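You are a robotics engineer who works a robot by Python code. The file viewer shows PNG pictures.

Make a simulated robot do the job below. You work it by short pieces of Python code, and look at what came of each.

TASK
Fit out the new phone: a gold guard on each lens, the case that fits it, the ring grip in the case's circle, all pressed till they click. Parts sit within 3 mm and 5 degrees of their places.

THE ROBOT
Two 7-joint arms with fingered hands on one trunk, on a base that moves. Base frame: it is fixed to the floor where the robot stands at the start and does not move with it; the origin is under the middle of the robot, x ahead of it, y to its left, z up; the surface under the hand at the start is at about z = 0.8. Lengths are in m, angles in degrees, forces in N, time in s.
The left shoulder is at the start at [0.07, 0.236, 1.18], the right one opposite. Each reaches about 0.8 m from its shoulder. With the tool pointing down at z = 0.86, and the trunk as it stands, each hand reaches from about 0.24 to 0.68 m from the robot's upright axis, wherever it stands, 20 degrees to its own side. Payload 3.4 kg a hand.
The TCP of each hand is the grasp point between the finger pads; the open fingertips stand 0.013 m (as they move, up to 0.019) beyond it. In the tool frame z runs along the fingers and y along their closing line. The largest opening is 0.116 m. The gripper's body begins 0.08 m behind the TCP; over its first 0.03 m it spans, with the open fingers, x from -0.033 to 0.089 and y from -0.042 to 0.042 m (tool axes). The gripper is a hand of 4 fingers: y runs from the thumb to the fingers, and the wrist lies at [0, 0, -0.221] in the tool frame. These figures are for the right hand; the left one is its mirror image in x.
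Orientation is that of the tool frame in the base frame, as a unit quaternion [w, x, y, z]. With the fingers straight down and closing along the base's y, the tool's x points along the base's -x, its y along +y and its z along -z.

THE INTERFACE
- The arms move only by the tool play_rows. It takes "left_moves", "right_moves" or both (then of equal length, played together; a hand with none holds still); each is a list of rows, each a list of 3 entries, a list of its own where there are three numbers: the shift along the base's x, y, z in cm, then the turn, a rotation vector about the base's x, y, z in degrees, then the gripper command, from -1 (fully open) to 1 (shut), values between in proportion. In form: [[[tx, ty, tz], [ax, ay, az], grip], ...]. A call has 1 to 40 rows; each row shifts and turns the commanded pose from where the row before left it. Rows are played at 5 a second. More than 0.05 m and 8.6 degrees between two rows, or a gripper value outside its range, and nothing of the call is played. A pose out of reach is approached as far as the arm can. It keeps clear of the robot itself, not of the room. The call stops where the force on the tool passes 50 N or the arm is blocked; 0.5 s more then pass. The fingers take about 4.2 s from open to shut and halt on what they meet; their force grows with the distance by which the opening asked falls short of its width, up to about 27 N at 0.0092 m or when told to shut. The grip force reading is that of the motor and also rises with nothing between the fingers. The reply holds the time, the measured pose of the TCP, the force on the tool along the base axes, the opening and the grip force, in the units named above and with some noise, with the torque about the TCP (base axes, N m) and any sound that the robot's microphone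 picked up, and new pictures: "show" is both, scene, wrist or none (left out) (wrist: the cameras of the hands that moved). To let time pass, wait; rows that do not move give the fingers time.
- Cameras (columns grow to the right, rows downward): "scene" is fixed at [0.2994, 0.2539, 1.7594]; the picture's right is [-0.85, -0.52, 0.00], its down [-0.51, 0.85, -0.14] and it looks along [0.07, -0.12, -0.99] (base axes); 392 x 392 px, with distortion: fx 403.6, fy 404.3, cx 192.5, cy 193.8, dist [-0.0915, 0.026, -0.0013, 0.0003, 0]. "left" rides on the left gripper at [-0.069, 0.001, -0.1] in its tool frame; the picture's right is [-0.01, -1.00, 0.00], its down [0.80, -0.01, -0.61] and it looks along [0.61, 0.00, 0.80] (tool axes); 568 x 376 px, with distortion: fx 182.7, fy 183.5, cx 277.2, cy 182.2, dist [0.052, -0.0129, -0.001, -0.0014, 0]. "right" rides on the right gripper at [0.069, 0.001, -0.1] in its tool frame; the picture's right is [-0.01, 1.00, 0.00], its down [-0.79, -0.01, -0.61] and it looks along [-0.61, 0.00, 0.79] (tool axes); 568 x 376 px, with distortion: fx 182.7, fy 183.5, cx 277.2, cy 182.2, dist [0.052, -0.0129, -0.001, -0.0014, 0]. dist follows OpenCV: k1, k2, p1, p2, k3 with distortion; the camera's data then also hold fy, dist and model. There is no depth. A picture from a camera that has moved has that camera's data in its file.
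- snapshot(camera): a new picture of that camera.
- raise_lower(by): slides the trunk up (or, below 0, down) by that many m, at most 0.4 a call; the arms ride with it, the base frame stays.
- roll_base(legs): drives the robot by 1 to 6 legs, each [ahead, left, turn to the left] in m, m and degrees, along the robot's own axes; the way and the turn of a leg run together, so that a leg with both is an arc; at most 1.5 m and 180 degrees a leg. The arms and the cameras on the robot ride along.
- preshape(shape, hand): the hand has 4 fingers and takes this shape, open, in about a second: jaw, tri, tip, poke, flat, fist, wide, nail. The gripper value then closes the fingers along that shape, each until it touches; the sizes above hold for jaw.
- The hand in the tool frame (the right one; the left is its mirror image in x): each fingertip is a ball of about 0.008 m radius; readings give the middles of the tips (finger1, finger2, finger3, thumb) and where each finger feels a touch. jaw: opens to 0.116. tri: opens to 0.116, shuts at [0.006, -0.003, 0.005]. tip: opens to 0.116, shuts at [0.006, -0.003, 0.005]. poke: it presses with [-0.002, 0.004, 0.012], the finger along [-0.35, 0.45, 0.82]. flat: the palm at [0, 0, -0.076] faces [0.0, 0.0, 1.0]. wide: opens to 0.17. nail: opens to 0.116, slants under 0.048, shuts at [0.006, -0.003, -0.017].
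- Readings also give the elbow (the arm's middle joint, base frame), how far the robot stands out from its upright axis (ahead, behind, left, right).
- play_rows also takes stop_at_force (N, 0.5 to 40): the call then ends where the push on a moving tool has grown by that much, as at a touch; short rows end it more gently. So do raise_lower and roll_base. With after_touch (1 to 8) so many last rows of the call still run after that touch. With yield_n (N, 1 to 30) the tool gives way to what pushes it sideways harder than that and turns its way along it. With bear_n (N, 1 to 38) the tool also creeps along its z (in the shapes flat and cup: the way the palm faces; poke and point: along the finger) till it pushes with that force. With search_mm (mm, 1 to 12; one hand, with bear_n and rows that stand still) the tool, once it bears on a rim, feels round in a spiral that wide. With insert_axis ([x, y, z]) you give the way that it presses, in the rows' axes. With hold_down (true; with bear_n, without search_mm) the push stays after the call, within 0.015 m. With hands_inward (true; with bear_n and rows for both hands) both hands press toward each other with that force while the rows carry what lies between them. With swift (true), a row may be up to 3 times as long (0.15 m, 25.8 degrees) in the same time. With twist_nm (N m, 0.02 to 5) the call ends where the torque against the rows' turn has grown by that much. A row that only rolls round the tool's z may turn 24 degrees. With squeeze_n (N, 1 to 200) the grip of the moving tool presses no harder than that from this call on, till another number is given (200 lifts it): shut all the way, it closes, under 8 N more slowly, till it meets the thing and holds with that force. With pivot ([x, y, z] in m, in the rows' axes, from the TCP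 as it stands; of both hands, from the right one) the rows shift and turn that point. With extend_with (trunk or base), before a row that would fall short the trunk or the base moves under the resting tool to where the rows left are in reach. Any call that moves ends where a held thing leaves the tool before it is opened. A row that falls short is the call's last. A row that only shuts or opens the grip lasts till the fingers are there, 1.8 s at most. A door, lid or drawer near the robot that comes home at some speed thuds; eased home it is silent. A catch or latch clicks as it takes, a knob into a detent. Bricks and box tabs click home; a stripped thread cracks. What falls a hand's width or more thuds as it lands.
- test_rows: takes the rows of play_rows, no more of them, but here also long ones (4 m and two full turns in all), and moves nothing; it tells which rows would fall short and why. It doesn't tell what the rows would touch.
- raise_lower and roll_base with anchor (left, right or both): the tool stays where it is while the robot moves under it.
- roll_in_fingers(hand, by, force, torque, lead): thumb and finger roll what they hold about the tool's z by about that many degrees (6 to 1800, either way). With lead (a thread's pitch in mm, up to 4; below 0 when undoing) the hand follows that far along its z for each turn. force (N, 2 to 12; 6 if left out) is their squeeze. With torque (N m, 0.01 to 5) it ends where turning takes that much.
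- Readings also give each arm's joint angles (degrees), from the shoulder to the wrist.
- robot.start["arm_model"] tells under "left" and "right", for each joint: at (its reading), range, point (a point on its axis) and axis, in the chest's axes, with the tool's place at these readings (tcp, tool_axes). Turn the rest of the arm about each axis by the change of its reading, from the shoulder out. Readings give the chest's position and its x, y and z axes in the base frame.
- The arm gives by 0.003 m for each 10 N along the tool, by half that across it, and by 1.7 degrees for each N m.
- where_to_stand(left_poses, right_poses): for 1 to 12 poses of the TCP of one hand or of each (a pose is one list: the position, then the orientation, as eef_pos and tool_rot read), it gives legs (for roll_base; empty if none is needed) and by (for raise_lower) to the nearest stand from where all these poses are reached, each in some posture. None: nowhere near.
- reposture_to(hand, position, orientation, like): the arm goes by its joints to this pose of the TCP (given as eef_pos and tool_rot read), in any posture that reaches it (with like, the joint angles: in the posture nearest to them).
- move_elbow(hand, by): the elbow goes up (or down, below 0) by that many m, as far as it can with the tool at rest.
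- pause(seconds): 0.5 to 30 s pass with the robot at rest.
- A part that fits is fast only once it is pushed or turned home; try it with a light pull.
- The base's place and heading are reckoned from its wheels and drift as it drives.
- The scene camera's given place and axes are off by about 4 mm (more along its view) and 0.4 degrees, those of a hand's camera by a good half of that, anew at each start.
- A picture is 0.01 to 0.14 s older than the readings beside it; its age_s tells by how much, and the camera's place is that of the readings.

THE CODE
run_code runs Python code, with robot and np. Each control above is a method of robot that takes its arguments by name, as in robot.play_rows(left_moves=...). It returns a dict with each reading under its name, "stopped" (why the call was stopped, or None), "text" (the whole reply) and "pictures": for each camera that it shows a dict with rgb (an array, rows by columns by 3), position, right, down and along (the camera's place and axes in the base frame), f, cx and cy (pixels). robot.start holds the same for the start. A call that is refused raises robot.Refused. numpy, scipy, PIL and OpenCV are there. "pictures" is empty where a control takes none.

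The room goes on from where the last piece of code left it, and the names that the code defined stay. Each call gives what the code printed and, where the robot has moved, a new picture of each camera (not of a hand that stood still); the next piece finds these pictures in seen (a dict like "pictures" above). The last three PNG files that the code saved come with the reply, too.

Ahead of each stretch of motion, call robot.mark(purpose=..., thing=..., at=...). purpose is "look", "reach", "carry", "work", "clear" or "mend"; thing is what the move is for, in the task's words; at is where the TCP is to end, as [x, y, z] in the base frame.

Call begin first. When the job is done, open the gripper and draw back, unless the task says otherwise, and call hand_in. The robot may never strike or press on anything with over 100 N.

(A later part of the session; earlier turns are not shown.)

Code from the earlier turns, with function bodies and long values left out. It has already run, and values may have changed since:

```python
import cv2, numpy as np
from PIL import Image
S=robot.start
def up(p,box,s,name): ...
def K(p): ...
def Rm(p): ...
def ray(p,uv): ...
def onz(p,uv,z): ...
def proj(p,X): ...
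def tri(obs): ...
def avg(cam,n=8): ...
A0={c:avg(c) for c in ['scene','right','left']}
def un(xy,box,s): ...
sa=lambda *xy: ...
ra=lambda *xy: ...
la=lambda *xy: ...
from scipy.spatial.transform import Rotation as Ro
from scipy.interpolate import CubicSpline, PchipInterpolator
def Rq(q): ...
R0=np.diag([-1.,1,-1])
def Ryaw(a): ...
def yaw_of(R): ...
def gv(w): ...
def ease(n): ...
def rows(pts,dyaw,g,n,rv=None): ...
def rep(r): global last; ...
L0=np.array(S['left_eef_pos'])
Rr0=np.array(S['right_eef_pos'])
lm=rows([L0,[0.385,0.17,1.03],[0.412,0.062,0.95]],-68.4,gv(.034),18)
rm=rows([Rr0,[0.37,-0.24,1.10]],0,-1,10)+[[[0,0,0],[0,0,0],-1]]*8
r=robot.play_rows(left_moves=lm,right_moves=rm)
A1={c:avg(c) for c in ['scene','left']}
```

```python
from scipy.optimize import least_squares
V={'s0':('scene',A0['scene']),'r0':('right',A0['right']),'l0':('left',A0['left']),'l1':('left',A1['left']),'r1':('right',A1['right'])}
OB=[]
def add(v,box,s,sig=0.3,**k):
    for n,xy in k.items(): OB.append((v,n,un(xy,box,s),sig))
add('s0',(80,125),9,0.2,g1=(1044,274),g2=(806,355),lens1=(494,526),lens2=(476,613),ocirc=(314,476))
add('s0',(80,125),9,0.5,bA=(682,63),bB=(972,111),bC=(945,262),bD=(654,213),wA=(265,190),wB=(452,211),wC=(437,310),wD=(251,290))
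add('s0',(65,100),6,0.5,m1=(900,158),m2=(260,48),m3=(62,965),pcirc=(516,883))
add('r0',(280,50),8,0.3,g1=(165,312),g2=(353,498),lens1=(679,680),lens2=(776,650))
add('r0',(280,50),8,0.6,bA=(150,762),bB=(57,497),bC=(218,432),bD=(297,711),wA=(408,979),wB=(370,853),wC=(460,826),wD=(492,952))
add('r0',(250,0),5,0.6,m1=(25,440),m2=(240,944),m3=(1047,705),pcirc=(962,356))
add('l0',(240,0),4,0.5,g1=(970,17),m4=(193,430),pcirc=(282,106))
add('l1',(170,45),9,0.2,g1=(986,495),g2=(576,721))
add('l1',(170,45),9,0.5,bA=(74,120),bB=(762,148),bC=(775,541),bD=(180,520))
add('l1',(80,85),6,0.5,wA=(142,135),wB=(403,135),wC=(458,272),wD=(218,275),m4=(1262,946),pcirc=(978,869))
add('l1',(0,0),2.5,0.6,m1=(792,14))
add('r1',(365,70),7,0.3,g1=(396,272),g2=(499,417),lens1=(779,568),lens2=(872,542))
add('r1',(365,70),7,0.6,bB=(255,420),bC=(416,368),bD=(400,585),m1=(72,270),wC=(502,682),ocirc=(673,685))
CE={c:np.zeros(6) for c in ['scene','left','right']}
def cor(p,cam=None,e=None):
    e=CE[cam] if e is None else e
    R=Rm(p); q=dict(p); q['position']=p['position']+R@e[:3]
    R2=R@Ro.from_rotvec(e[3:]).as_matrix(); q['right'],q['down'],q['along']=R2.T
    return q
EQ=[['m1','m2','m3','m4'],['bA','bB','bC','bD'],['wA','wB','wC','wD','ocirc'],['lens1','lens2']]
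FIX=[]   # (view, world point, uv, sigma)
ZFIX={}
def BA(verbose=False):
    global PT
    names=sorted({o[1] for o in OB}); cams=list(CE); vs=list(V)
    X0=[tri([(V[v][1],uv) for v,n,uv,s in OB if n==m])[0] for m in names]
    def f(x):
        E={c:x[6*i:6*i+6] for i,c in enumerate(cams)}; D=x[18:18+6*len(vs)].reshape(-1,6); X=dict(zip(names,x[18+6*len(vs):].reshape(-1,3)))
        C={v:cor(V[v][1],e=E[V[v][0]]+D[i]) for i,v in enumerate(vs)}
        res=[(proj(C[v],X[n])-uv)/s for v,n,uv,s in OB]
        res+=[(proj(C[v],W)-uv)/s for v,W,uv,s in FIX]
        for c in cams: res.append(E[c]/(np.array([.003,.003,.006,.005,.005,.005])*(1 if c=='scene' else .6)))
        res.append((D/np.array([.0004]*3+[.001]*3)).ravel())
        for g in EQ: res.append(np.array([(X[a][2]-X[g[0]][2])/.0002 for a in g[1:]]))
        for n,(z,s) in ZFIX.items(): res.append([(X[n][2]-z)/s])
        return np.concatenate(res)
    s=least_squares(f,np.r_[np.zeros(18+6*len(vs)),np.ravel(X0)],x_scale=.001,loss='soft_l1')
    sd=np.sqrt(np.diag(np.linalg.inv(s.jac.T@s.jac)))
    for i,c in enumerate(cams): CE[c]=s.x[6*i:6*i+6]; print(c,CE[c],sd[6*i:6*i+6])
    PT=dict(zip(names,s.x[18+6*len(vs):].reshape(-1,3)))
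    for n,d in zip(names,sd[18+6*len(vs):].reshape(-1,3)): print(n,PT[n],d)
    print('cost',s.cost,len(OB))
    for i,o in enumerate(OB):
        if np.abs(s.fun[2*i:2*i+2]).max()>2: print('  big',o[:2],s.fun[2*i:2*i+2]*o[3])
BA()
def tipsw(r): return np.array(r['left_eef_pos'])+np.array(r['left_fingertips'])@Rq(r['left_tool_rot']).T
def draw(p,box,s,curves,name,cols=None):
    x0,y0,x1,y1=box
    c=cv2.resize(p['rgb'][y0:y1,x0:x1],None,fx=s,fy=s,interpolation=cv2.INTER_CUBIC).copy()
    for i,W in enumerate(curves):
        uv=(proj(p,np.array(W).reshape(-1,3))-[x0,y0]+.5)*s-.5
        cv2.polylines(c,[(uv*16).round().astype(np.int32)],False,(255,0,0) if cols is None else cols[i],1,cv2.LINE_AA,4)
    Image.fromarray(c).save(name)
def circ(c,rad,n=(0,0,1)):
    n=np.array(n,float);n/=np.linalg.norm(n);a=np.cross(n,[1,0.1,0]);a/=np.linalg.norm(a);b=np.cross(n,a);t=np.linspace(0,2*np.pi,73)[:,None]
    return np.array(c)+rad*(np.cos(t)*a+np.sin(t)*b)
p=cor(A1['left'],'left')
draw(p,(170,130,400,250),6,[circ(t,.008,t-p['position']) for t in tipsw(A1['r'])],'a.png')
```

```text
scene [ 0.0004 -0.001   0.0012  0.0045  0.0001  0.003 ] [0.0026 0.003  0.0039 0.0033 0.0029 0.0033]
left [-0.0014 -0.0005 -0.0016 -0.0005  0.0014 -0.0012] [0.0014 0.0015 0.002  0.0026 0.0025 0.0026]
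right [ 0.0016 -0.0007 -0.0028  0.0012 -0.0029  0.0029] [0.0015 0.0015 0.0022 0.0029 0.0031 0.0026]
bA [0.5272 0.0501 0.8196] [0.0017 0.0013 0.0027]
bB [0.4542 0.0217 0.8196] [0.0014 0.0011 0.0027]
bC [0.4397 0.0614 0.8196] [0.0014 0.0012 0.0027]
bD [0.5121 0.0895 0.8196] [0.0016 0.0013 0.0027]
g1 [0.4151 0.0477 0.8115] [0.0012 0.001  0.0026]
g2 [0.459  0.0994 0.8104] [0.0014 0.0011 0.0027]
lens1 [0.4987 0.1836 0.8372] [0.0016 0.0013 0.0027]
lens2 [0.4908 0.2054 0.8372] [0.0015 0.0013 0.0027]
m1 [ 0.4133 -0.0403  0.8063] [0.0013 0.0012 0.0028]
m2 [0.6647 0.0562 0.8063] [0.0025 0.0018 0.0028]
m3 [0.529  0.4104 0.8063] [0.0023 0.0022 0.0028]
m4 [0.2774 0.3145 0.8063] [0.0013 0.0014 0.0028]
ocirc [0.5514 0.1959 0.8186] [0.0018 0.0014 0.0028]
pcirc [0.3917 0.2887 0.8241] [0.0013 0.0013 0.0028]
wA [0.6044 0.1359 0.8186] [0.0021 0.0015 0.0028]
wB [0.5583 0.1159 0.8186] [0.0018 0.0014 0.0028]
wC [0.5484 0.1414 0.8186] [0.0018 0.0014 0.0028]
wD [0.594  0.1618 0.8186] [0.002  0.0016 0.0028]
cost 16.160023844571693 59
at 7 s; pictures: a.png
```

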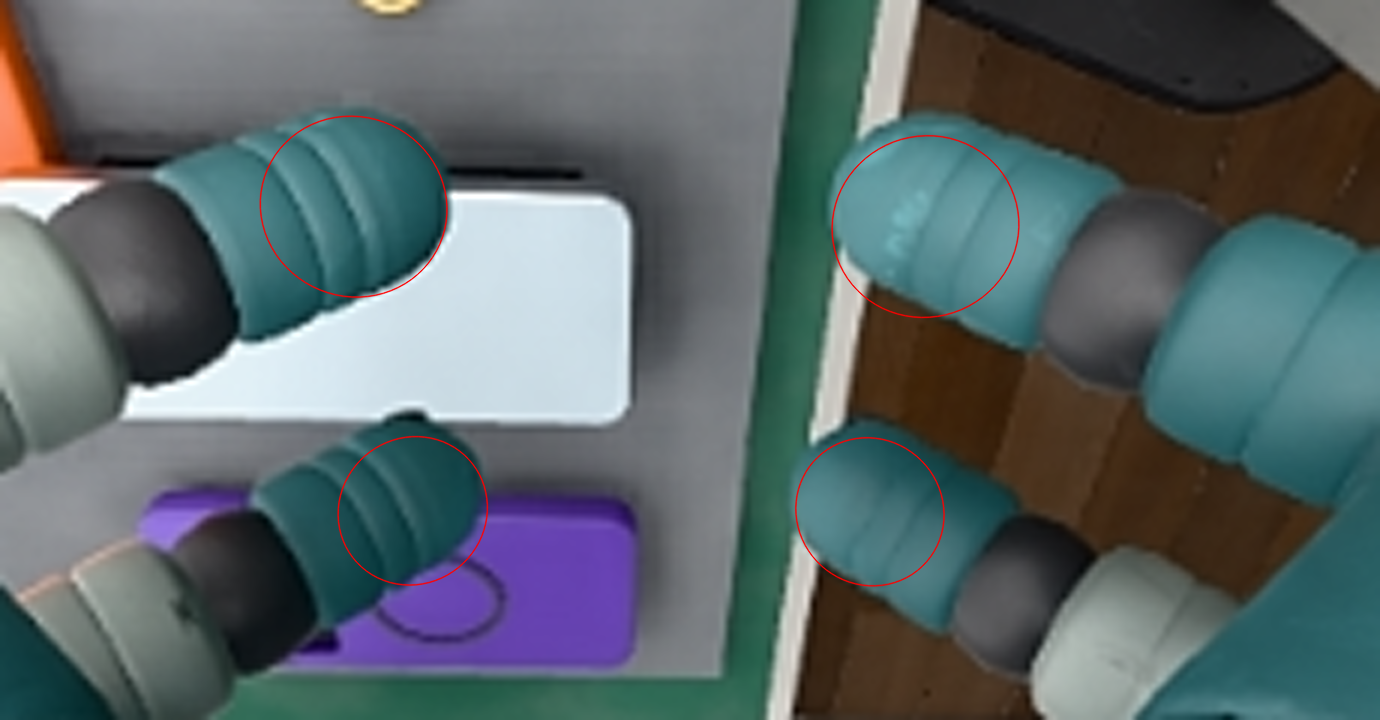

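```python
def toolcam(p,r):
    R=Rq(r['left_tool_rot']);q=dict(p);q['position']=R.T@(p['position']-np.array(r['left_eef_pos']))
    for k in ['right','down','along']: q[k]=R.T@p[k]
    return q
tc=toolcam(cor(A1['left'],'left'),A1['r'])
def onx(p,uv,x):
    d=ray(p,uv)[0];return p['position']+d*(x-p['position'][0])/d[0]
for n,xy,x in [('dip1',(483,442),-.019),('pip1',(243,476),-.031),('tdip',(897,445),-.019),('tpip',(1135,530),-.019),('dip2',(525,570),.019),('mcp1',(410,720),-.019),('tmcp',(965,715),-.019)]:
    print(n,onx(tc,un(xy,(0,0),2.5),x))
pl=cor(A1['left'],'left');ps=cor(A0['scene'],'scene')
print('guard dia',np.linalg.norm(onz(pl,un((914,495),(170,45),9),.811)-onz(pl,un((1059,495),(170,45),9),.811)))
print('inner',np.linalg.norm(onz(pl,un((936,495),(170,45),9),.811)-onz(pl,un((1037,495),(170,45),9),.811)))
ang=np.radians(21.6);U=np.array([np.cos(ang),np.sin(ang),0]);W_=np.array([-np.sin(ang),np.cos(ang),0])
uv_=lambda X:np.array([X@U,X@W_,X[2]])
for n,xy in [('e1',(470,431)),('e1',(950,512)),('e2',(420,699)),('e2',(900,783)),('top',(401,560)),('bot',(959,650))]: print(n,uv_(onz(ps,un(xy,(80,125),9),.835)))
for n in PT: print(n,uv_(PT[n]))
def boxd(Pts,lo,hi):
    Q=np.c_[Pts@U,Pts@W_,Pts[:,2]];return np.linalg.norm(np.maximum(np.maximum(np.array(lo)-Q,Q-np.array(hi)),0),axis=1)
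```

```text
dip1 [-0.019   0.0407 -0.0275]
pip1 [-0.031   0.0593 -0.0524]
tdip [-0.019  -0.0402 -0.0274]
tpip [-0.019  -0.0685 -0.0495]
dip2 [ 0.019   0.0406 -0.0278]
mcp1 [-0.019   0.0297 -0.0779]
tmcp [-0.019  -0.0297 -0.0772]
guard dia 0.019693260149148413
inner 0.01371782200409721
e1 [ 0.543  -0.0366  0.835 ]
e1 [ 0.4165 -0.0363  0.835 ]
e2 [0.5426 0.0343 0.835 ]
e2 [0.4172 0.035  0.835 ]
top [ 0.5543 -0.0004  0.835 ]
bot [ 0.4081 -0.0013  0.835 ]
bA [ 0.5086 -0.1475  0.8196]
bB [ 0.4303 -0.1471  0.8196]
bC [ 0.4314 -0.1048  0.8196]
bD [ 0.5091 -0.1053  0.8196]
g1 [ 0.4035 -0.1085  0.8115]
g2 [ 0.4634 -0.0765  0.8104]
lens1 [ 0.5313 -0.0129  0.8372]
lens2 [0.5319 0.0103 0.8372]
m1 [ 0.3695 -0.1896  0.8063]
m2 [ 0.6387 -0.1925  0.8063]
m3 [0.6429 0.1868 0.8063]
m4 [0.3737 0.1903 0.8063]
ocirc [ 0.5847 -0.0209  0.8186]
pcirc [0.4705 0.1242 0.8241]
wA [ 0.612  -0.0961  0.8186]
wB [ 0.5617 -0.0977  0.8186]
wC [ 0.562  -0.0705  0.8186]
wD [ 0.6118 -0.0682  0.8186]
at 7 s; pictures: none, as the robot has not moved
```

```python
def hand_pts(w):
    h=w/2+.008; ch=np.array([[h,-.017],[h+.0155,-.0275],[h+.043,-.049]]); out=[];rad=[]
    for x in(-.019,.019):
        for sg in(1,-1):
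            for i,(r0,r1) in enumerate([(.008,.0088),(.0088,.011)]):
                for t in np.linspace(0,1,8):
                    q=ch[i]*(1-t)+ch[i+1]*t; out.append([x,sg*q[0],q[1]]);rad.append(r0*(1-t)+r1*t)
    return np.array(out),np.array(rad)
HP,HR=hand_pts(.030)
for g in['g1','g2']:
    print(g)
    for y in range(-170,120,10):
        R=Ryaw(y);T=np.r_[PT[g][:2],.8063+.0085]-R@np.array([-.019,0,-.017]);Pw=T+HP@R.T
        print(y,'block %.1f phone %.1f case %.1f other %.1f'%(1e3*(boxd(Pw,[.4305,-.1475,.8],[.509,-.105,.8196])-HR).min(),1e3*(boxd(Pw,[.408,-.0365,.8],[.554,.035,.835])-HR).min(),1e3*(boxd(Pw,[.546,-.11,.8],[.625,.045,.8186])-HR).min(),1e3*(np.linalg.norm(Pw-PT['g2' if g=='g1' else 'g1'],axis=1)-HR-.01).min()))
```

```text
g1
-170 block -8.3 phone 2.9 case 85.2 other 2.1
-160 block -8.3 phone 2.5 case 94.5 other 4.8
-150 block -8.3 phone -0.6 case 94.6 other 8.2
-140 block -8.3 phone -2.9 case 88.1 other 13.4
-130 block -8.3 phone -4.1 case 79.6 other 19.7
-120 block -8.3 phone 0.5 case 70.5 other 13.0
-110 block -5.5 phone 9.4 case 63.8 other 8.0
-100 block -7.3 phone 17.1 case 61.1 other 4.5
-90 block -8.3 phone 22.6 case 61.8 other 2.0
-80 block -8.3 phone 27.8 case 64.6 other 2.0
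-70 block -8.3 phone 25.5 case 69.5 other 5.5
-60 block -7.7 phone 16.1 case 71.2 other 11.8
-50 block -3.0 phone 7.8 case 73.7 other 11.7
-40 block 1.7 phone 1.9 case 78.0 other 10.1
-30 block 6.0 phone -2.1 case 84.0 other 11.9
-20 block 10.0 phone -3.8 case 91.6 other 16.5
-10 block 14.0 phone -1.5 case 100.5 other 22.6
0 block 17.7 phone 4.9 case 110.5 other 29.2
10 block 21.4 phone 2.9 case 121.2 other 35.7
20 block 19.4 phone 2.5 case 132.2 other 41.4
30 block 13.3 phone 8.6 case 132.5 other 46.0
40 block 7.1 phone 18.0 case 125.9 other 50.0
50 block 1.6 phone 28.3 case 116.6 other 53.7
60 block -2.6 phone 38.2 case 105.7 other 49.8
70 block -5.5 phone 47.3 case 95.1 other 45.8
80 block -7.3 phone 55.0 case 85.6 other 41.1
90 block -8.3 phone 60.5 case 77.8 other 35.3
100 block -8.3 phone 64.5 case 72.6 other 28.8
110 block -8.3 phone 63.4 case 70.5 other 22.2
g2
-170 block -8.3 phone -9.7 case 28.8 other 35.4
-160 block -8.3 phone -9.7 case 35.2 other 41.2
-150 block -8.3 phone -9.7 case 31.0 other 46.0
-140 block -8.0 phone -9.7 case 24.9 other 50.0
-130 block -7.2 phone -9.7 case 20.1 other 53.6
-120 block -5.3 phone -9.7 case 16.9 other 49.7
-110 block -2.6 phone -9.7 case 15.3 other 45.7
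-100 block 1.3 phone -9.7 case 15.1 other 40.9
-90 block 6.5 phone -9.7 case 16.1 other 35.0
-80 block 12.7 phone -9.7 case 18.1 other 28.4
-70 block 19.1 phone -9.1 case 21.1 other 21.6
-60 block 15.1 phone -9.7 case 22.1 other 15.5
-50 block 8.9 phone -9.7 case 23.6 other 10.9
-40 block 2.9 phone -9.7 case 26.4 other 9.2
-30 block -1.5 phone -9.7 case 30.8 other 11.1
-20 block -4.5 phone -9.7 case 37.0 other 10.6
-10 block -6.7 phone -9.7 case 44.7 other 4.3
0 block -7.4 phone -9.7 case 53.8 other 1.1
10 block -8.3 phone -9.7 case 63.8 other 1.4
20 block -8.3 phone -9.7 case 72.9 other 4.4
30 block -8.3 phone -9.7 case 68.4 other 8.1
40 block -8.3 phone -9.7 case 60.3 other 13.3
50 block -8.3 phone -9.7 case 51.4 other 19.6
60 block -8.3 phone -9.1 case 42.2 other 12.9
70 block -8.3 phone -5.3 case 33.8 other 7.9
80 block -8.3 phone 0.7 case 27.6 other 4.2
90 block -8.3 phone 8.7 case 24.3 other 1.3
100 block -8.3 phone 18.6 case 22.4 other 1.1
110 block -8.3 phone 28.5 case 21.7 other 4.6
at 7 s; pictures: none, as the robot has not moved
```

```python
def Ryt(y,t): return Ryaw(y)@Ro.from_euler('y',t,degrees=True).as_matrix()
P1=np.array([-.019,0,-.017]);P2=np.array([.019,0,-.017])
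def clear(g,y,t,pp,w=.029):
    HP,HR=hand_pts(w);HR=HR.copy();HR[15::16]=.014
    zm=PT['m1'][2];bC=uv_(PT['bC']);bA=uv_(PT['bA'])
    R=Ryt(y,t);T=np.r_[PT[g][:2],zm+.0085]-R@pp;Pw=T+HP@R.T
    return 'block %.1f phone %.1f case %.1f other %.1f'%(1e3*(boxd(Pw,[bC[0],bA[1],.7],[bA[0],bC[1],bC[2]])-HR).min(),1e3*(boxd(Pw,[.408,-.0365,.7],[.554,.035,zm+.029])-HR).min(),1e3*(boxd(Pw,[.546,-.11,.7],[.625,.045,zm+.0125])-HR).min(),1e3*(np.linalg.norm(Pw-PT['g2' if g=='g1' else 'g1'],axis=1)-HR-.01).min())
for y in(-35,-30,-25,28,32,36):
    for t in(0,6,10,14): print('g1',y,t,clear('g1',y,t,P1))
for y in(-75,-68.4,-60):
    for t in(-22,-25,-28,-32): print('g2',y,t,clear('g2',y,t,P2))
up(A1['right'],(465,95,568,215),9,'a.png')
up(A1['left'],(205,135,355,245),9,'b.png')
```

```text
g1 -35 0 block 4.2 phone -1.8 case 78.1 other 10.9
g1 -35 6 block 3.9 phone 2.9 case 76.3 other 10.4
g1 -35 10 block 3.7 phone 5.9 case 75.1 other 10.1
g1 -35 14 block 3.5 phone 8.9 case 73.8 other 9.8
g1 -30 0 block 6.4 phone -2.4 case 81.3 other 12.1
g1 -30 6 block 6.2 phone 1.9 case 79.3 other 11.3
g1 -30 10 block 6.0 phone 4.7 case 77.9 other 10.8
g1 -30 14 block 5.8 phone 7.5 case 76.5 other 10.2
g1 -25 0 block 8.5 phone -3.2 case 84.9 other 14.1
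g1 -25 6 block 8.4 phone 1.1 case 82.7 other 13.0
g1 -25 10 block 8.3 phone 3.7 case 81.1 other 12.2
g1 -25 14 block 8.1 phone 6.3 case 79.5 other 11.4
g1 28 0 block 15.5 phone 3.8 case 133.5 other 45.2
g1 28 6 block 14.5 phone 1.5 case 133.0 other 45.0
g1 28 10 block 13.6 phone 0.1 case 132.4 other 44.7
g1 28 14 block 12.6 phone -1.2 case 130.6 other 44.3
g1 32 0 block 13.0 phone 7.3 case 131.5 other 46.8
g1 32 6 block 11.8 phone 4.6 case 130.4 other 46.8
g1 32 10 block 10.9 phone 2.8 case 128.3 other 46.6
g1 32 14 block 10.0 phone 1.0 case 126.2 other 46.4
g1 36 0 block 10.5 phone 11.2 case 128.9 other 48.4
g1 36 6 block 9.2 phone 8.2 case 126.1 other 48.4
g1 36 10 block 8.3 phone 6.2 case 123.9 other 48.4
g1 36 14 block 7.4 phone 4.2 case 121.7 other 48.3
g2 -75 -22 block 1.4 phone 10.0 case 16.3 other 14.6
g2 -75 -25 block 3.2 phone 8.4 case 15.7 other 16.2
g2 -75 -28 block 5.0 phone 6.8 case 15.0 other 17.8
g2 -75 -32 block 7.3 phone 4.7 case 13.9 other 19.9
g2 -68.4 -22 block 1.4 phone 15.5 case 16.8 other 16.0
g2 -68.4 -25 block 3.2 phone 13.8 case 16.3 other 17.4
g2 -68.4 -28 block 5.0 phone 12.2 case 15.7 other 18.8
g2 -68.4 -32 block 7.3 phone 10.0 case 14.8 other 20.6
g2 -60 -22 block 1.4 phone 6.7 case 18.3 other 18.7
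g2 -60 -25 block 3.2 phone 5.1 case 17.9 other 19.7
g2 -60 -28 block 5.0 phone 3.4 case 17.4 other 20.5
g2 -60 -32 block 7.3 phone 1.2 case 16.8 other 21.0
at 7 s; pictures: a.png, b.png
```

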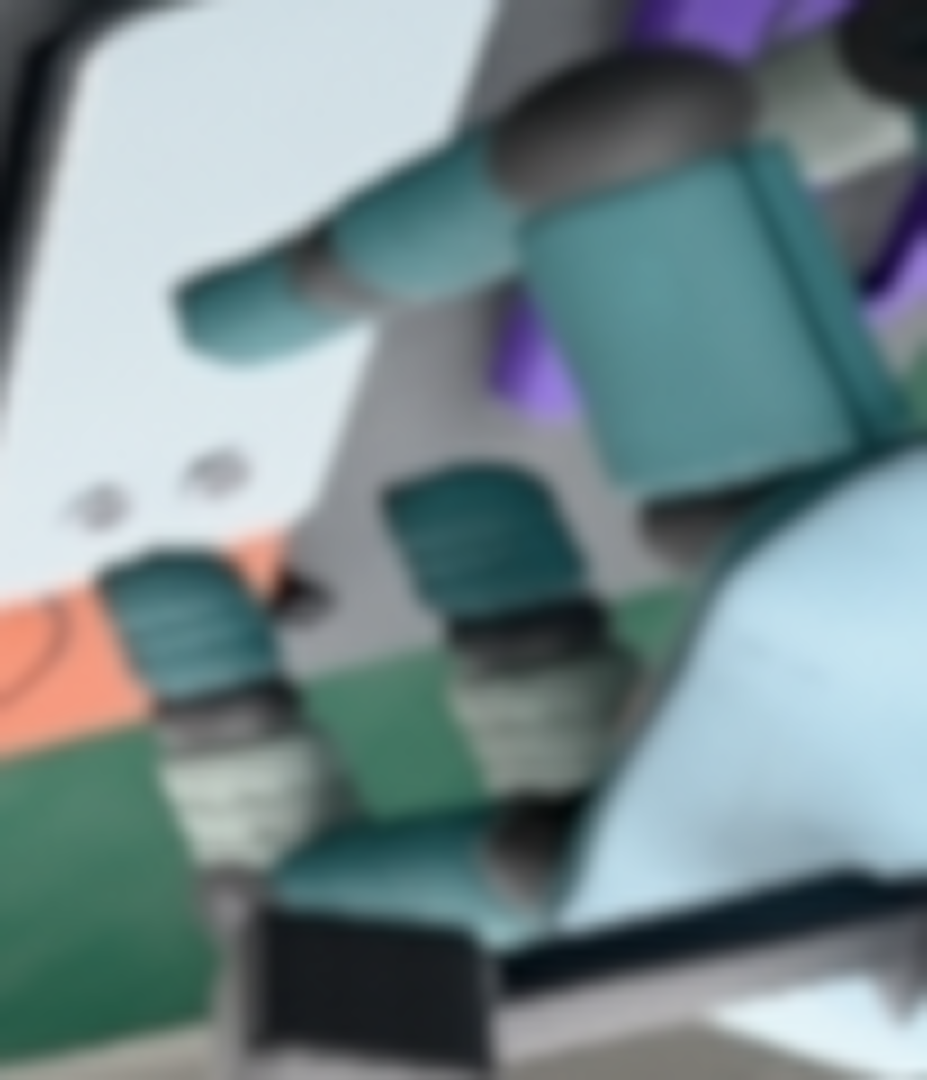

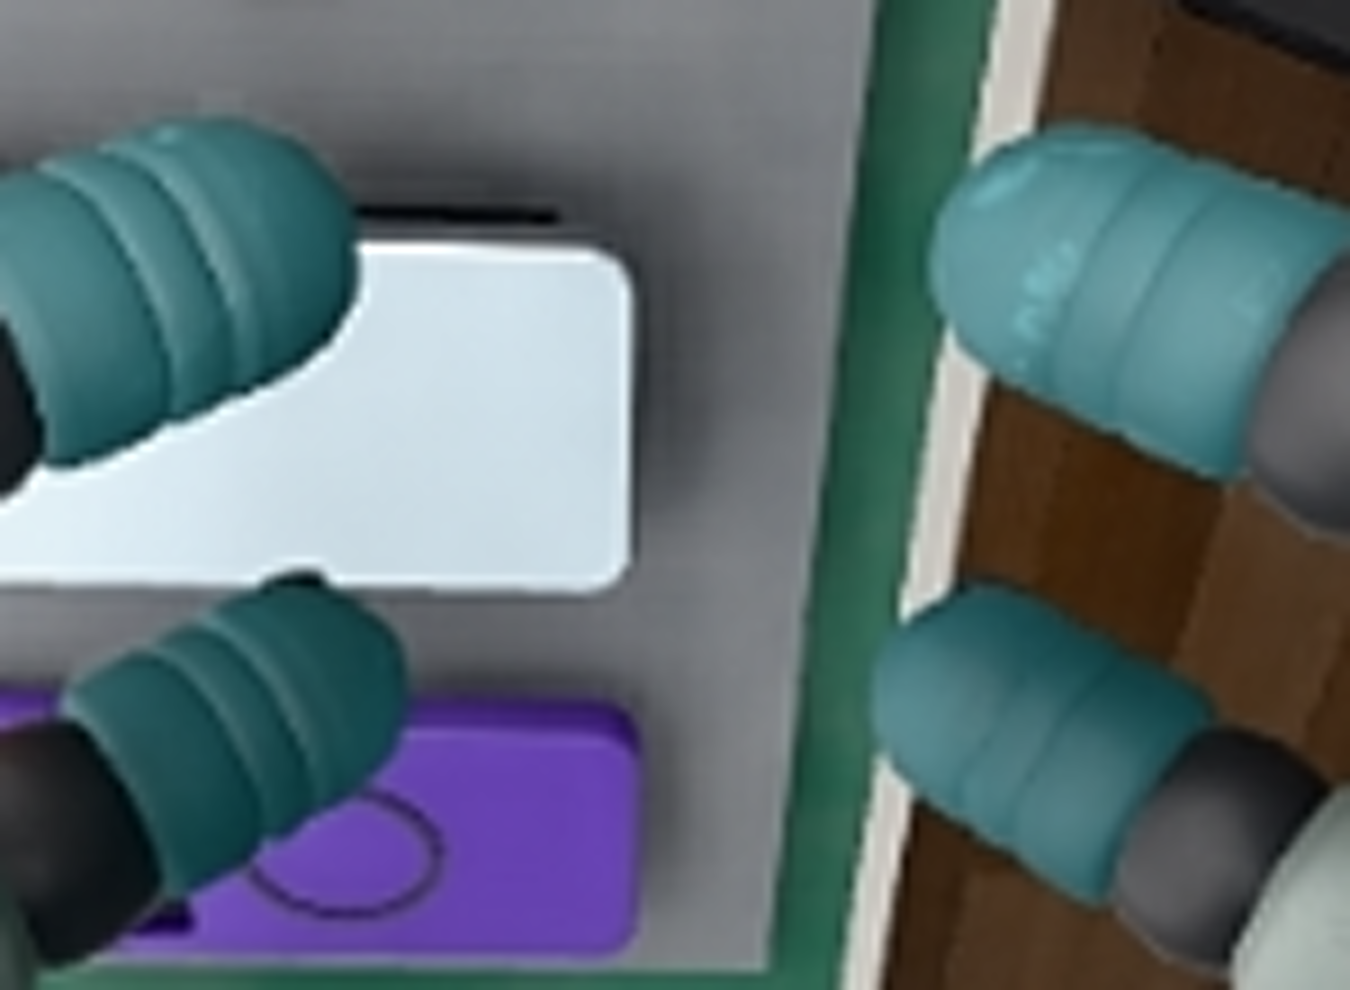

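```python
# nominal camera in tool frame, to read a smooth tool pose from averaged pictures
def orth(R): u,_,v=np.linalg.svd(R);return u@v
_t=[toolcam(A1['left'],A1['r']),toolcam(A0['left'],S)]
CT=np.mean([t['position'] for t in _t],0);CR=orth(np.mean([Rm(t) for t in _t],0));print([t['position'] for t in _t])
def pose(p): R=orth(Rm(p))@CR.T;return p['position']-R@CT,R
CMD=[np.array([0.412,0.062,0.95]),Ryaw(-68.4)]
def plan(pts,R1,g,n,pp=np.zeros(3),frm=None,rspan=(0,1)):
    T0,Ra=CMD if frm is None else frm
    pts=np.array([T0+Ra@pp]+list(pts),float); s=np.r_[0,np.cumsum(np.linalg.norm(np.diff(pts,axis=0),axis=1)+1e-9)]; s/=s[-1]
    e=ease(n);X=PchipInterpolator(s,pts)(e);rv=Ro.from_matrix(R1@Ra.T).as_rotvec()
    er=np.clip((e-rspan[0])/(rspan[1]-rspan[0]),0,1)
    T=np.array([X[i]-Ro.from_rotvec(rv*er[i]).as_matrix()@Ra@pp for i in range(n+1)])
    gs=[g]*n if np.isscalar(g) else list(g)
    return [[[float(v) for v in (T[i+1]-T[i])*100],[float(v) for v in np.degrees(rv)*(er[i+1]-er[i])],float(gs[i])] for i in range(n)],T[-1]
def go(pts,R1,g,n,pp=np.zeros(3),frm=None,rspan=(0,1),**k):
    rw,T=plan(pts,R1,g,n,pp,frm,rspan)
    r=robot.play_rows(left_moves=rw,**k);rep(r)
    CMD[:]=[T,R1] if not r['stopped'] else [np.array(r['left_eef_pos']),Rq(r['left_tool_rot'])]
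    print(' aim',T);return r
def look(r,cams=('left',)):
    A={c:avg(c,6) for c in cams};A['r']=r;return A
Rg1=Ryt(-31,10)
robot.mark(purpose='reach',thing='first gold guard',at=list(np.r_[PT['g1'][:2],.815]-Rg1@P1))
r=go([np.r_[PT['g1'][:2],.843]],Rg1,gv(.030),10,P1)
A2=look(r,('left','right','scene'))
up(A2['left'],(150,60,400,260),5,'a.png')
```

```text
[array([-0.0703, -0.0013, -0.0997]), array([-0.0692, -0.0013, -0.0999])]
stopped None | t 9.9 pos [0.3968, 0.0582, 0.8285] yaw -31.00 z-axis [-0.1493  0.0951 -0.9842] F [-0.2, 0.2, 0.3] T [0.03, 0.03, 0.01] w 0.0296 gf 0.1
 tips [[-0.019, 0.0232, -0.0166], [0.0192, 0.023, -0.0175], [0.0189, -0.0235, -0.0168], [-0.0186, -0.0234, -0.0169]]
   left_joint angles: [81.6, 22.3, -103.7, 96.2, -92.9, 81.6, -46.3]
   left joints allow a turn about the tool's z of: [120.0, -220.0]
 aim [0.3966 0.0589 0.8296]
at 10 s; pictures: scene, left, a.png
```

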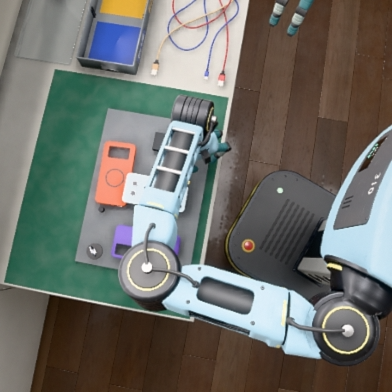

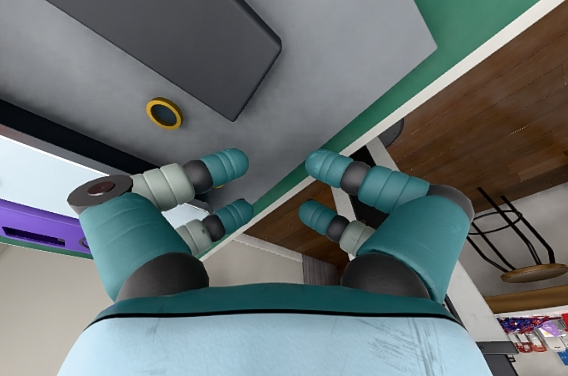

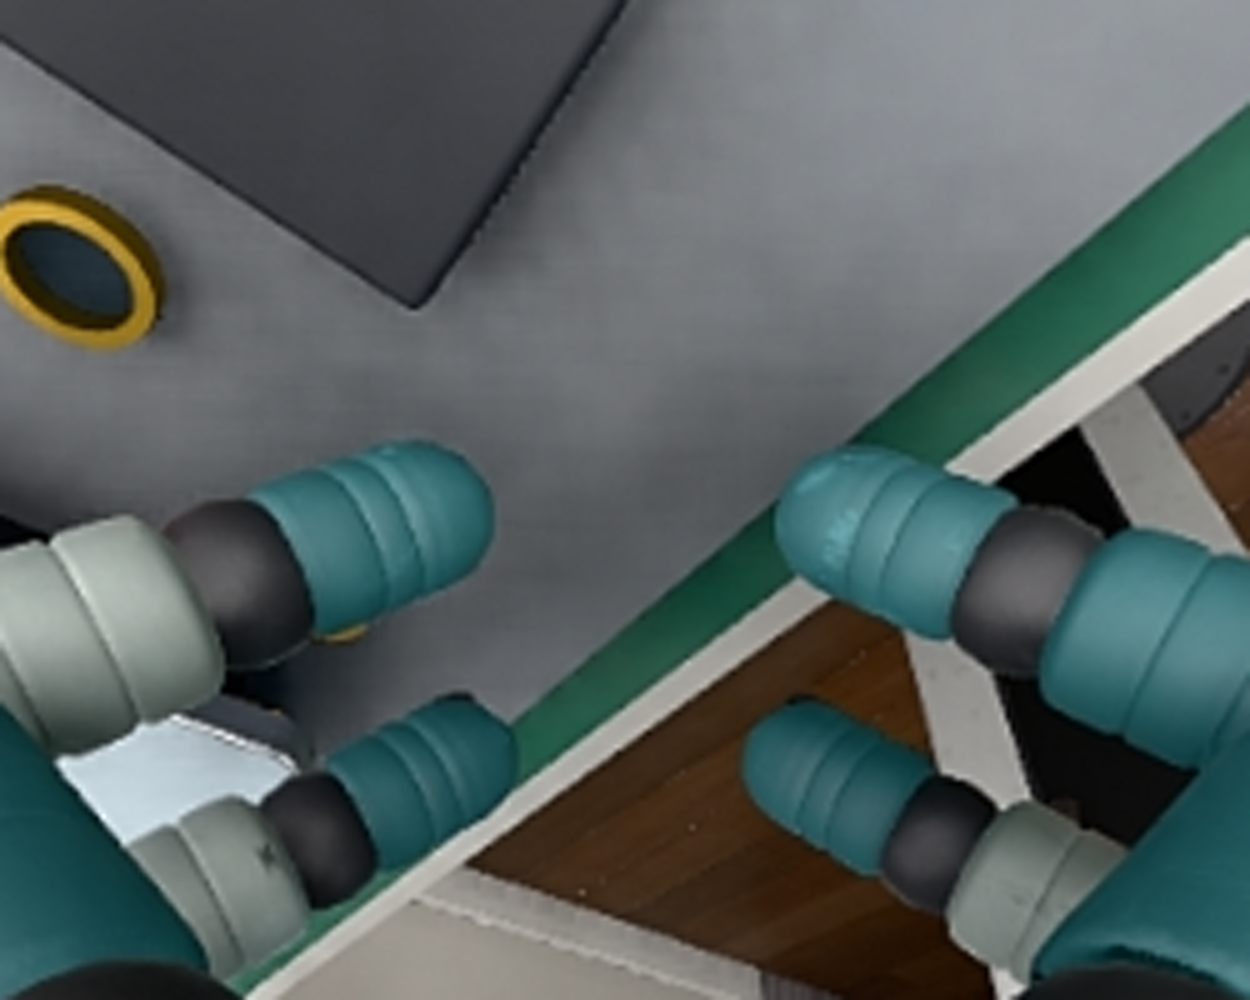

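```python
up(A2['right'],(365,70,535,190),7,'a.png')
up(A2['scene'],(140,120,240,220),9,'b.png')
up(A2['left'],(180,160,260,230),12,'c.png')
print(r['text']);print(tipsw(r))
print(uv_(onz(cor(A2['left'],'left'),un((345,635),(150,60),5),.811)))
```

```text
clock: 9.9
left_eef_pos: [0.3968, 0.0582, 0.8285]
left_tool_rot: [-0.085, 0.266, 0.96, 0.026]
left_contact_force: [-0.2, 0.2, 0.3]
left_wrist_torque: [0.03, 0.03, 0.01]
left_gripper_width: 0.0296
left_gripper_force: 0.1
left_shape: nail
left_fingertips: [[-0.019, 0.0232, -0.0166], [0.0192, 0.023, -0.0175], [0.0189, -0.0235, -0.0168], [-0.0186, -0.0234, -0.0169]]
left_joint angles: [81.6, 22.3, -103.7, 96.2, -92.9, 81.6, -46.3]
left_elbow: [0.3287, 0.3165, 1.1369]
right_eef_pos: [0.368, -0.2422, 1.1011]
right_tool_rot: [-0.001, 0.0, 1.0, 0.0]
right_contact_force: [-0.4, 0.0, 0.2]
right_wrist_torque: [-0.02, -0.02, -0.02]
right_gripper_width: 0.116
right_gripper_force: 0.1
right_shape: jaw
right_fingertips: [[0.0194, 0.0659, 0.005], [-0.0192, 0.0657, 0.0049], [-0.0192, -0.066, 0.0054], [0.0189, -0.0667, 0.0047]]
right_joint angles: [110.6, 66.5, -84.2, 122.6, -69.2, 106.0, 149.4]
right_elbow: [0.1953, -0.4784, 1.2274]
left joints allow a turn about the tool's z of: [120.0, -220.0]
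trunk travel left (down, up): [-0.687, 0.253]
robot x, y, heading: [0.0005, -0.0021, 0.1]
stands out: [0.5, 0.263, 0.378, 0.542]
chest position: [0.0025, -0.0021, 1.1802]
chest axes: [[1.0, 0.0, -0.0026], [0.0, 1.0, 0.0008], [0.0026, -0.0008, 1.0]]
[[0.4273 0.0669 0.8416]
 [0.3951 0.086  0.8492]
 [0.3713 0.046  0.8483]
 [0.403  0.0271 0.8417]]
[ 0.4097 -0.0356  0.811 ]
at 10 s; pictures: a.png, b.png, c.png
```

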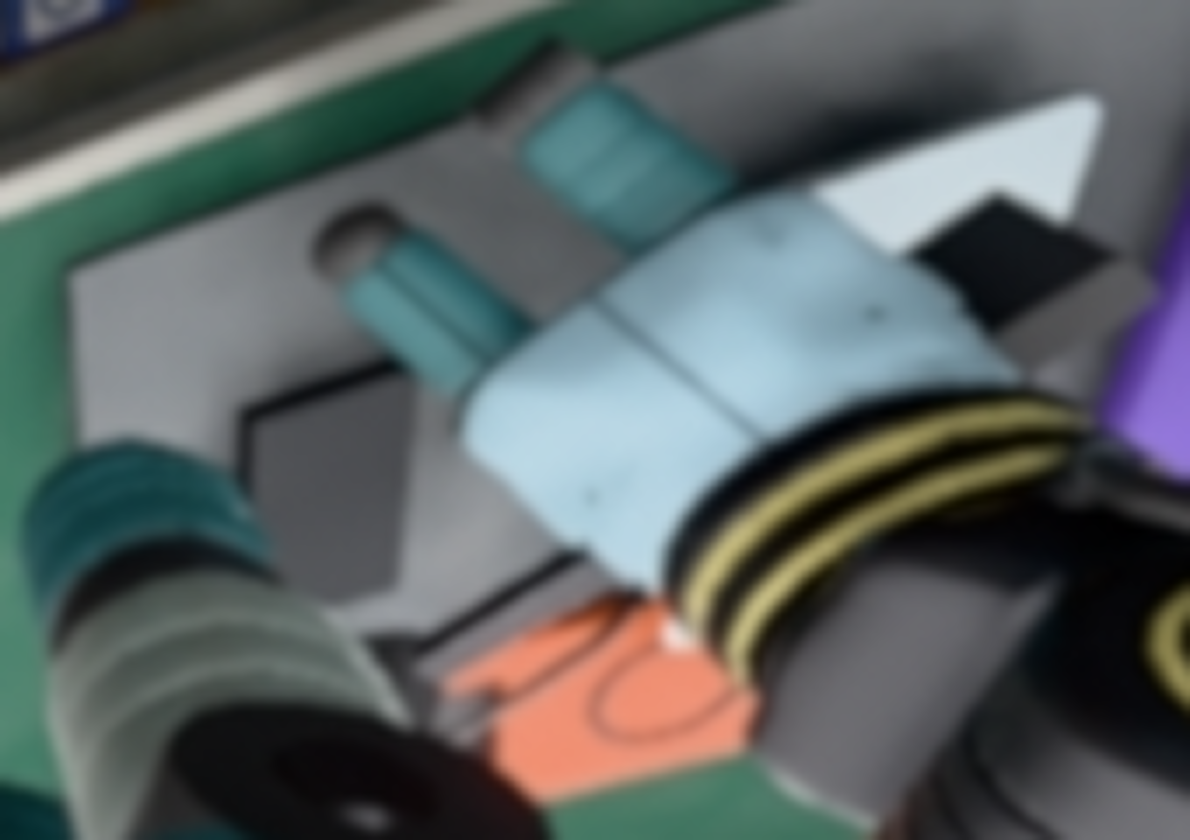

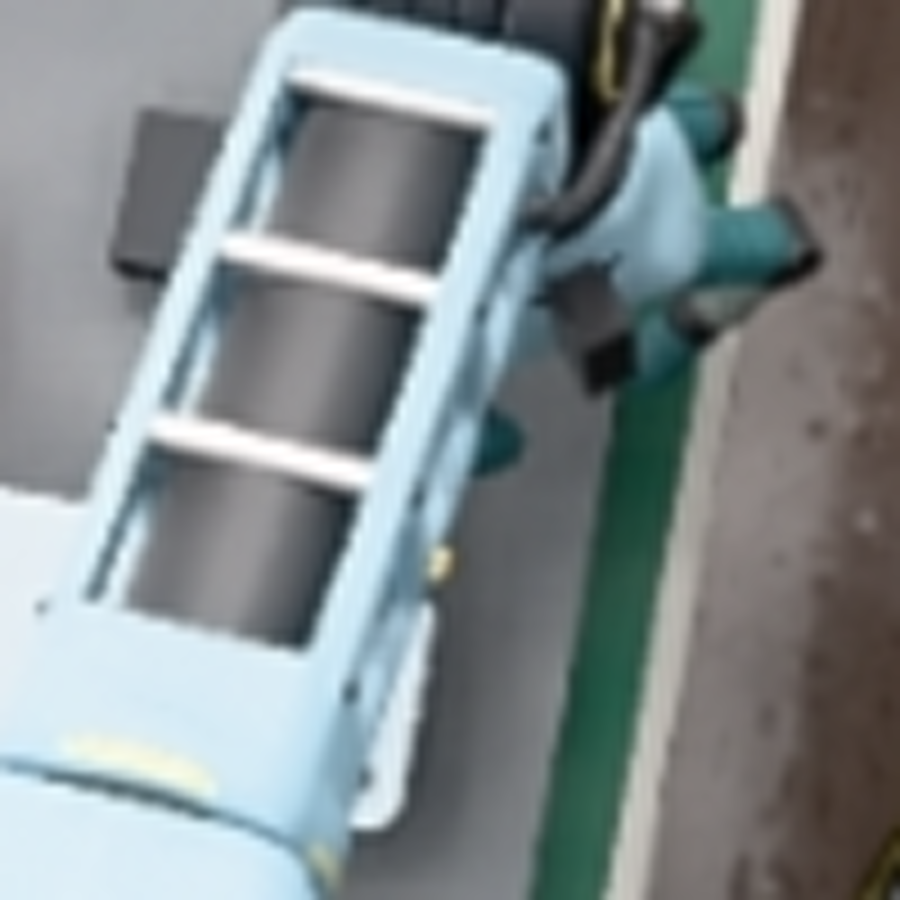

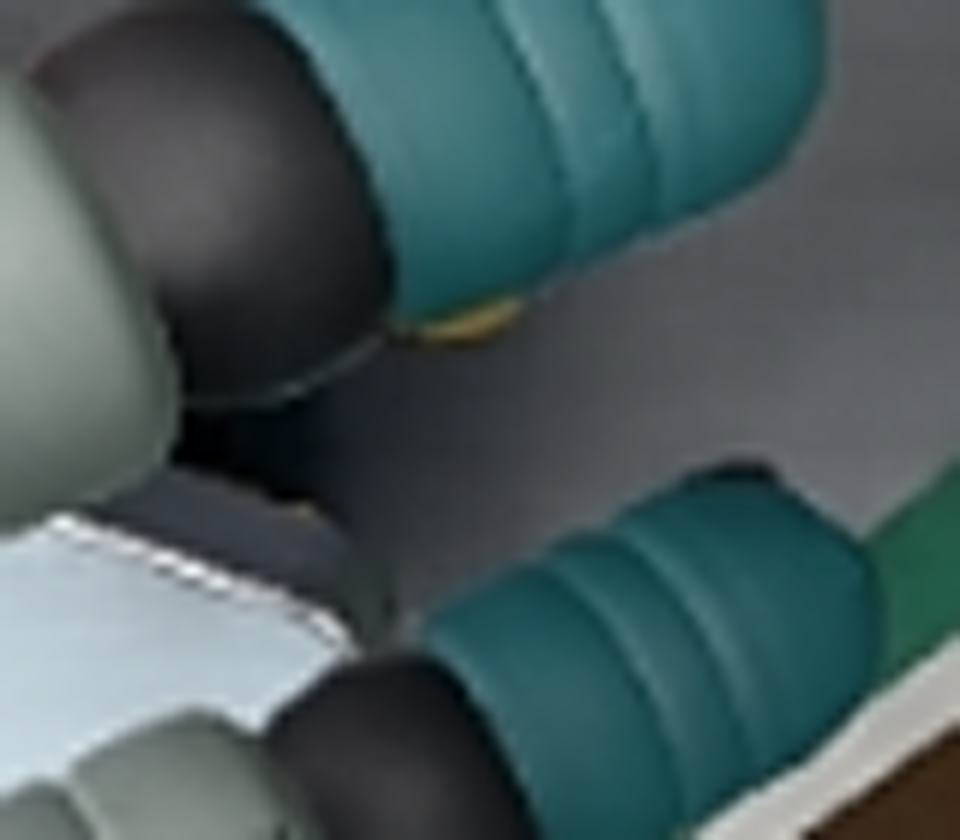

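```python
up(A2['left'],(135,85,255,140),11,'a.png')
up(A2['left'],(255,15,455,75),7,'b.png')
def rect(p,z,u0,u1,v0,v1,res=.0002):
    us=np.arange(u0,u1,res);vs=np.arange(v1,v0,-res);uu,vv=np.meshgrid(us,vs)
    X=uu[...,None]*U+vv[...,None]*W_+np.array([0,0,z]);c=(X.reshape(-1,3)-p['position'])@Rm(p)
    x=c[:,0]/c[:,2];y=c[:,1]/c[:,2];k1,k2,p1,p2,k3=p['dist'];r2=x*x+y*y;d=1+k1*r2+k2*r2*r2
    mx=(p['f']*(x*d+2*p1*x*y+p2*(r2+2*x*x))+p['cx']).reshape(uu.shape).astype(np.float32);my=(p['fy']*(y*d+p1*(r2+2*y*y)+2*p2*x*y)+p['cy']).reshape(uu.shape).astype(np.float32)
    return cv2.remap(p['rgb'],mx,my,cv2.INTER_CUBIC)
def rgrid(p,z,u0,u1,v0,v1,res=.0002,st=.01):
    im=rect(p,z,u0,u1,v0,v1,res).copy();o=im.copy()
    for u in np.arange(np.ceil(u0/st-1e-6)*st,u1,st):
        x=int(round((u-u0)/res));cv2.line(o,(x,0),(x,im.shape[0]),(255,0,0),1)
    for v in np.arange(np.ceil(v0/st-1e-6)*st,v1,st):
        y=int(round((v1-v)/res));cv2.line(o,(0,y),(im.shape[1],y),(255,0,0),1)
    im=cv2.addWeighted(im,.6,o,.4,0)
    for u in np.arange(np.ceil(u0/st-1e-6)*st,u1,st): cv2.putText(im,'%d'%round(u*1e3),(int((u-u0)/res)+2,12),0,.4,(255,255,0))
    for v in np.arange(np.ceil(v0/st-1e-6)*st,v1,st): cv2.putText(im,'%d'%round(v*1e3),(2,int((v1-v)/res)-2),0,.4,(255,255,0))
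    return im
def sv(name,*ims): Image.fromarray(np.hstack(ims)).save(name)
sv('c.png',rgrid(cor(A2['scene'],'scene'),.811,.37,.49,-.12,0),rgrid(cor(A2['left'],'left'),.811,.37,.49,-.12,0))
```

```text
at 10 s; pictures: a.png, b.png, c.png
```

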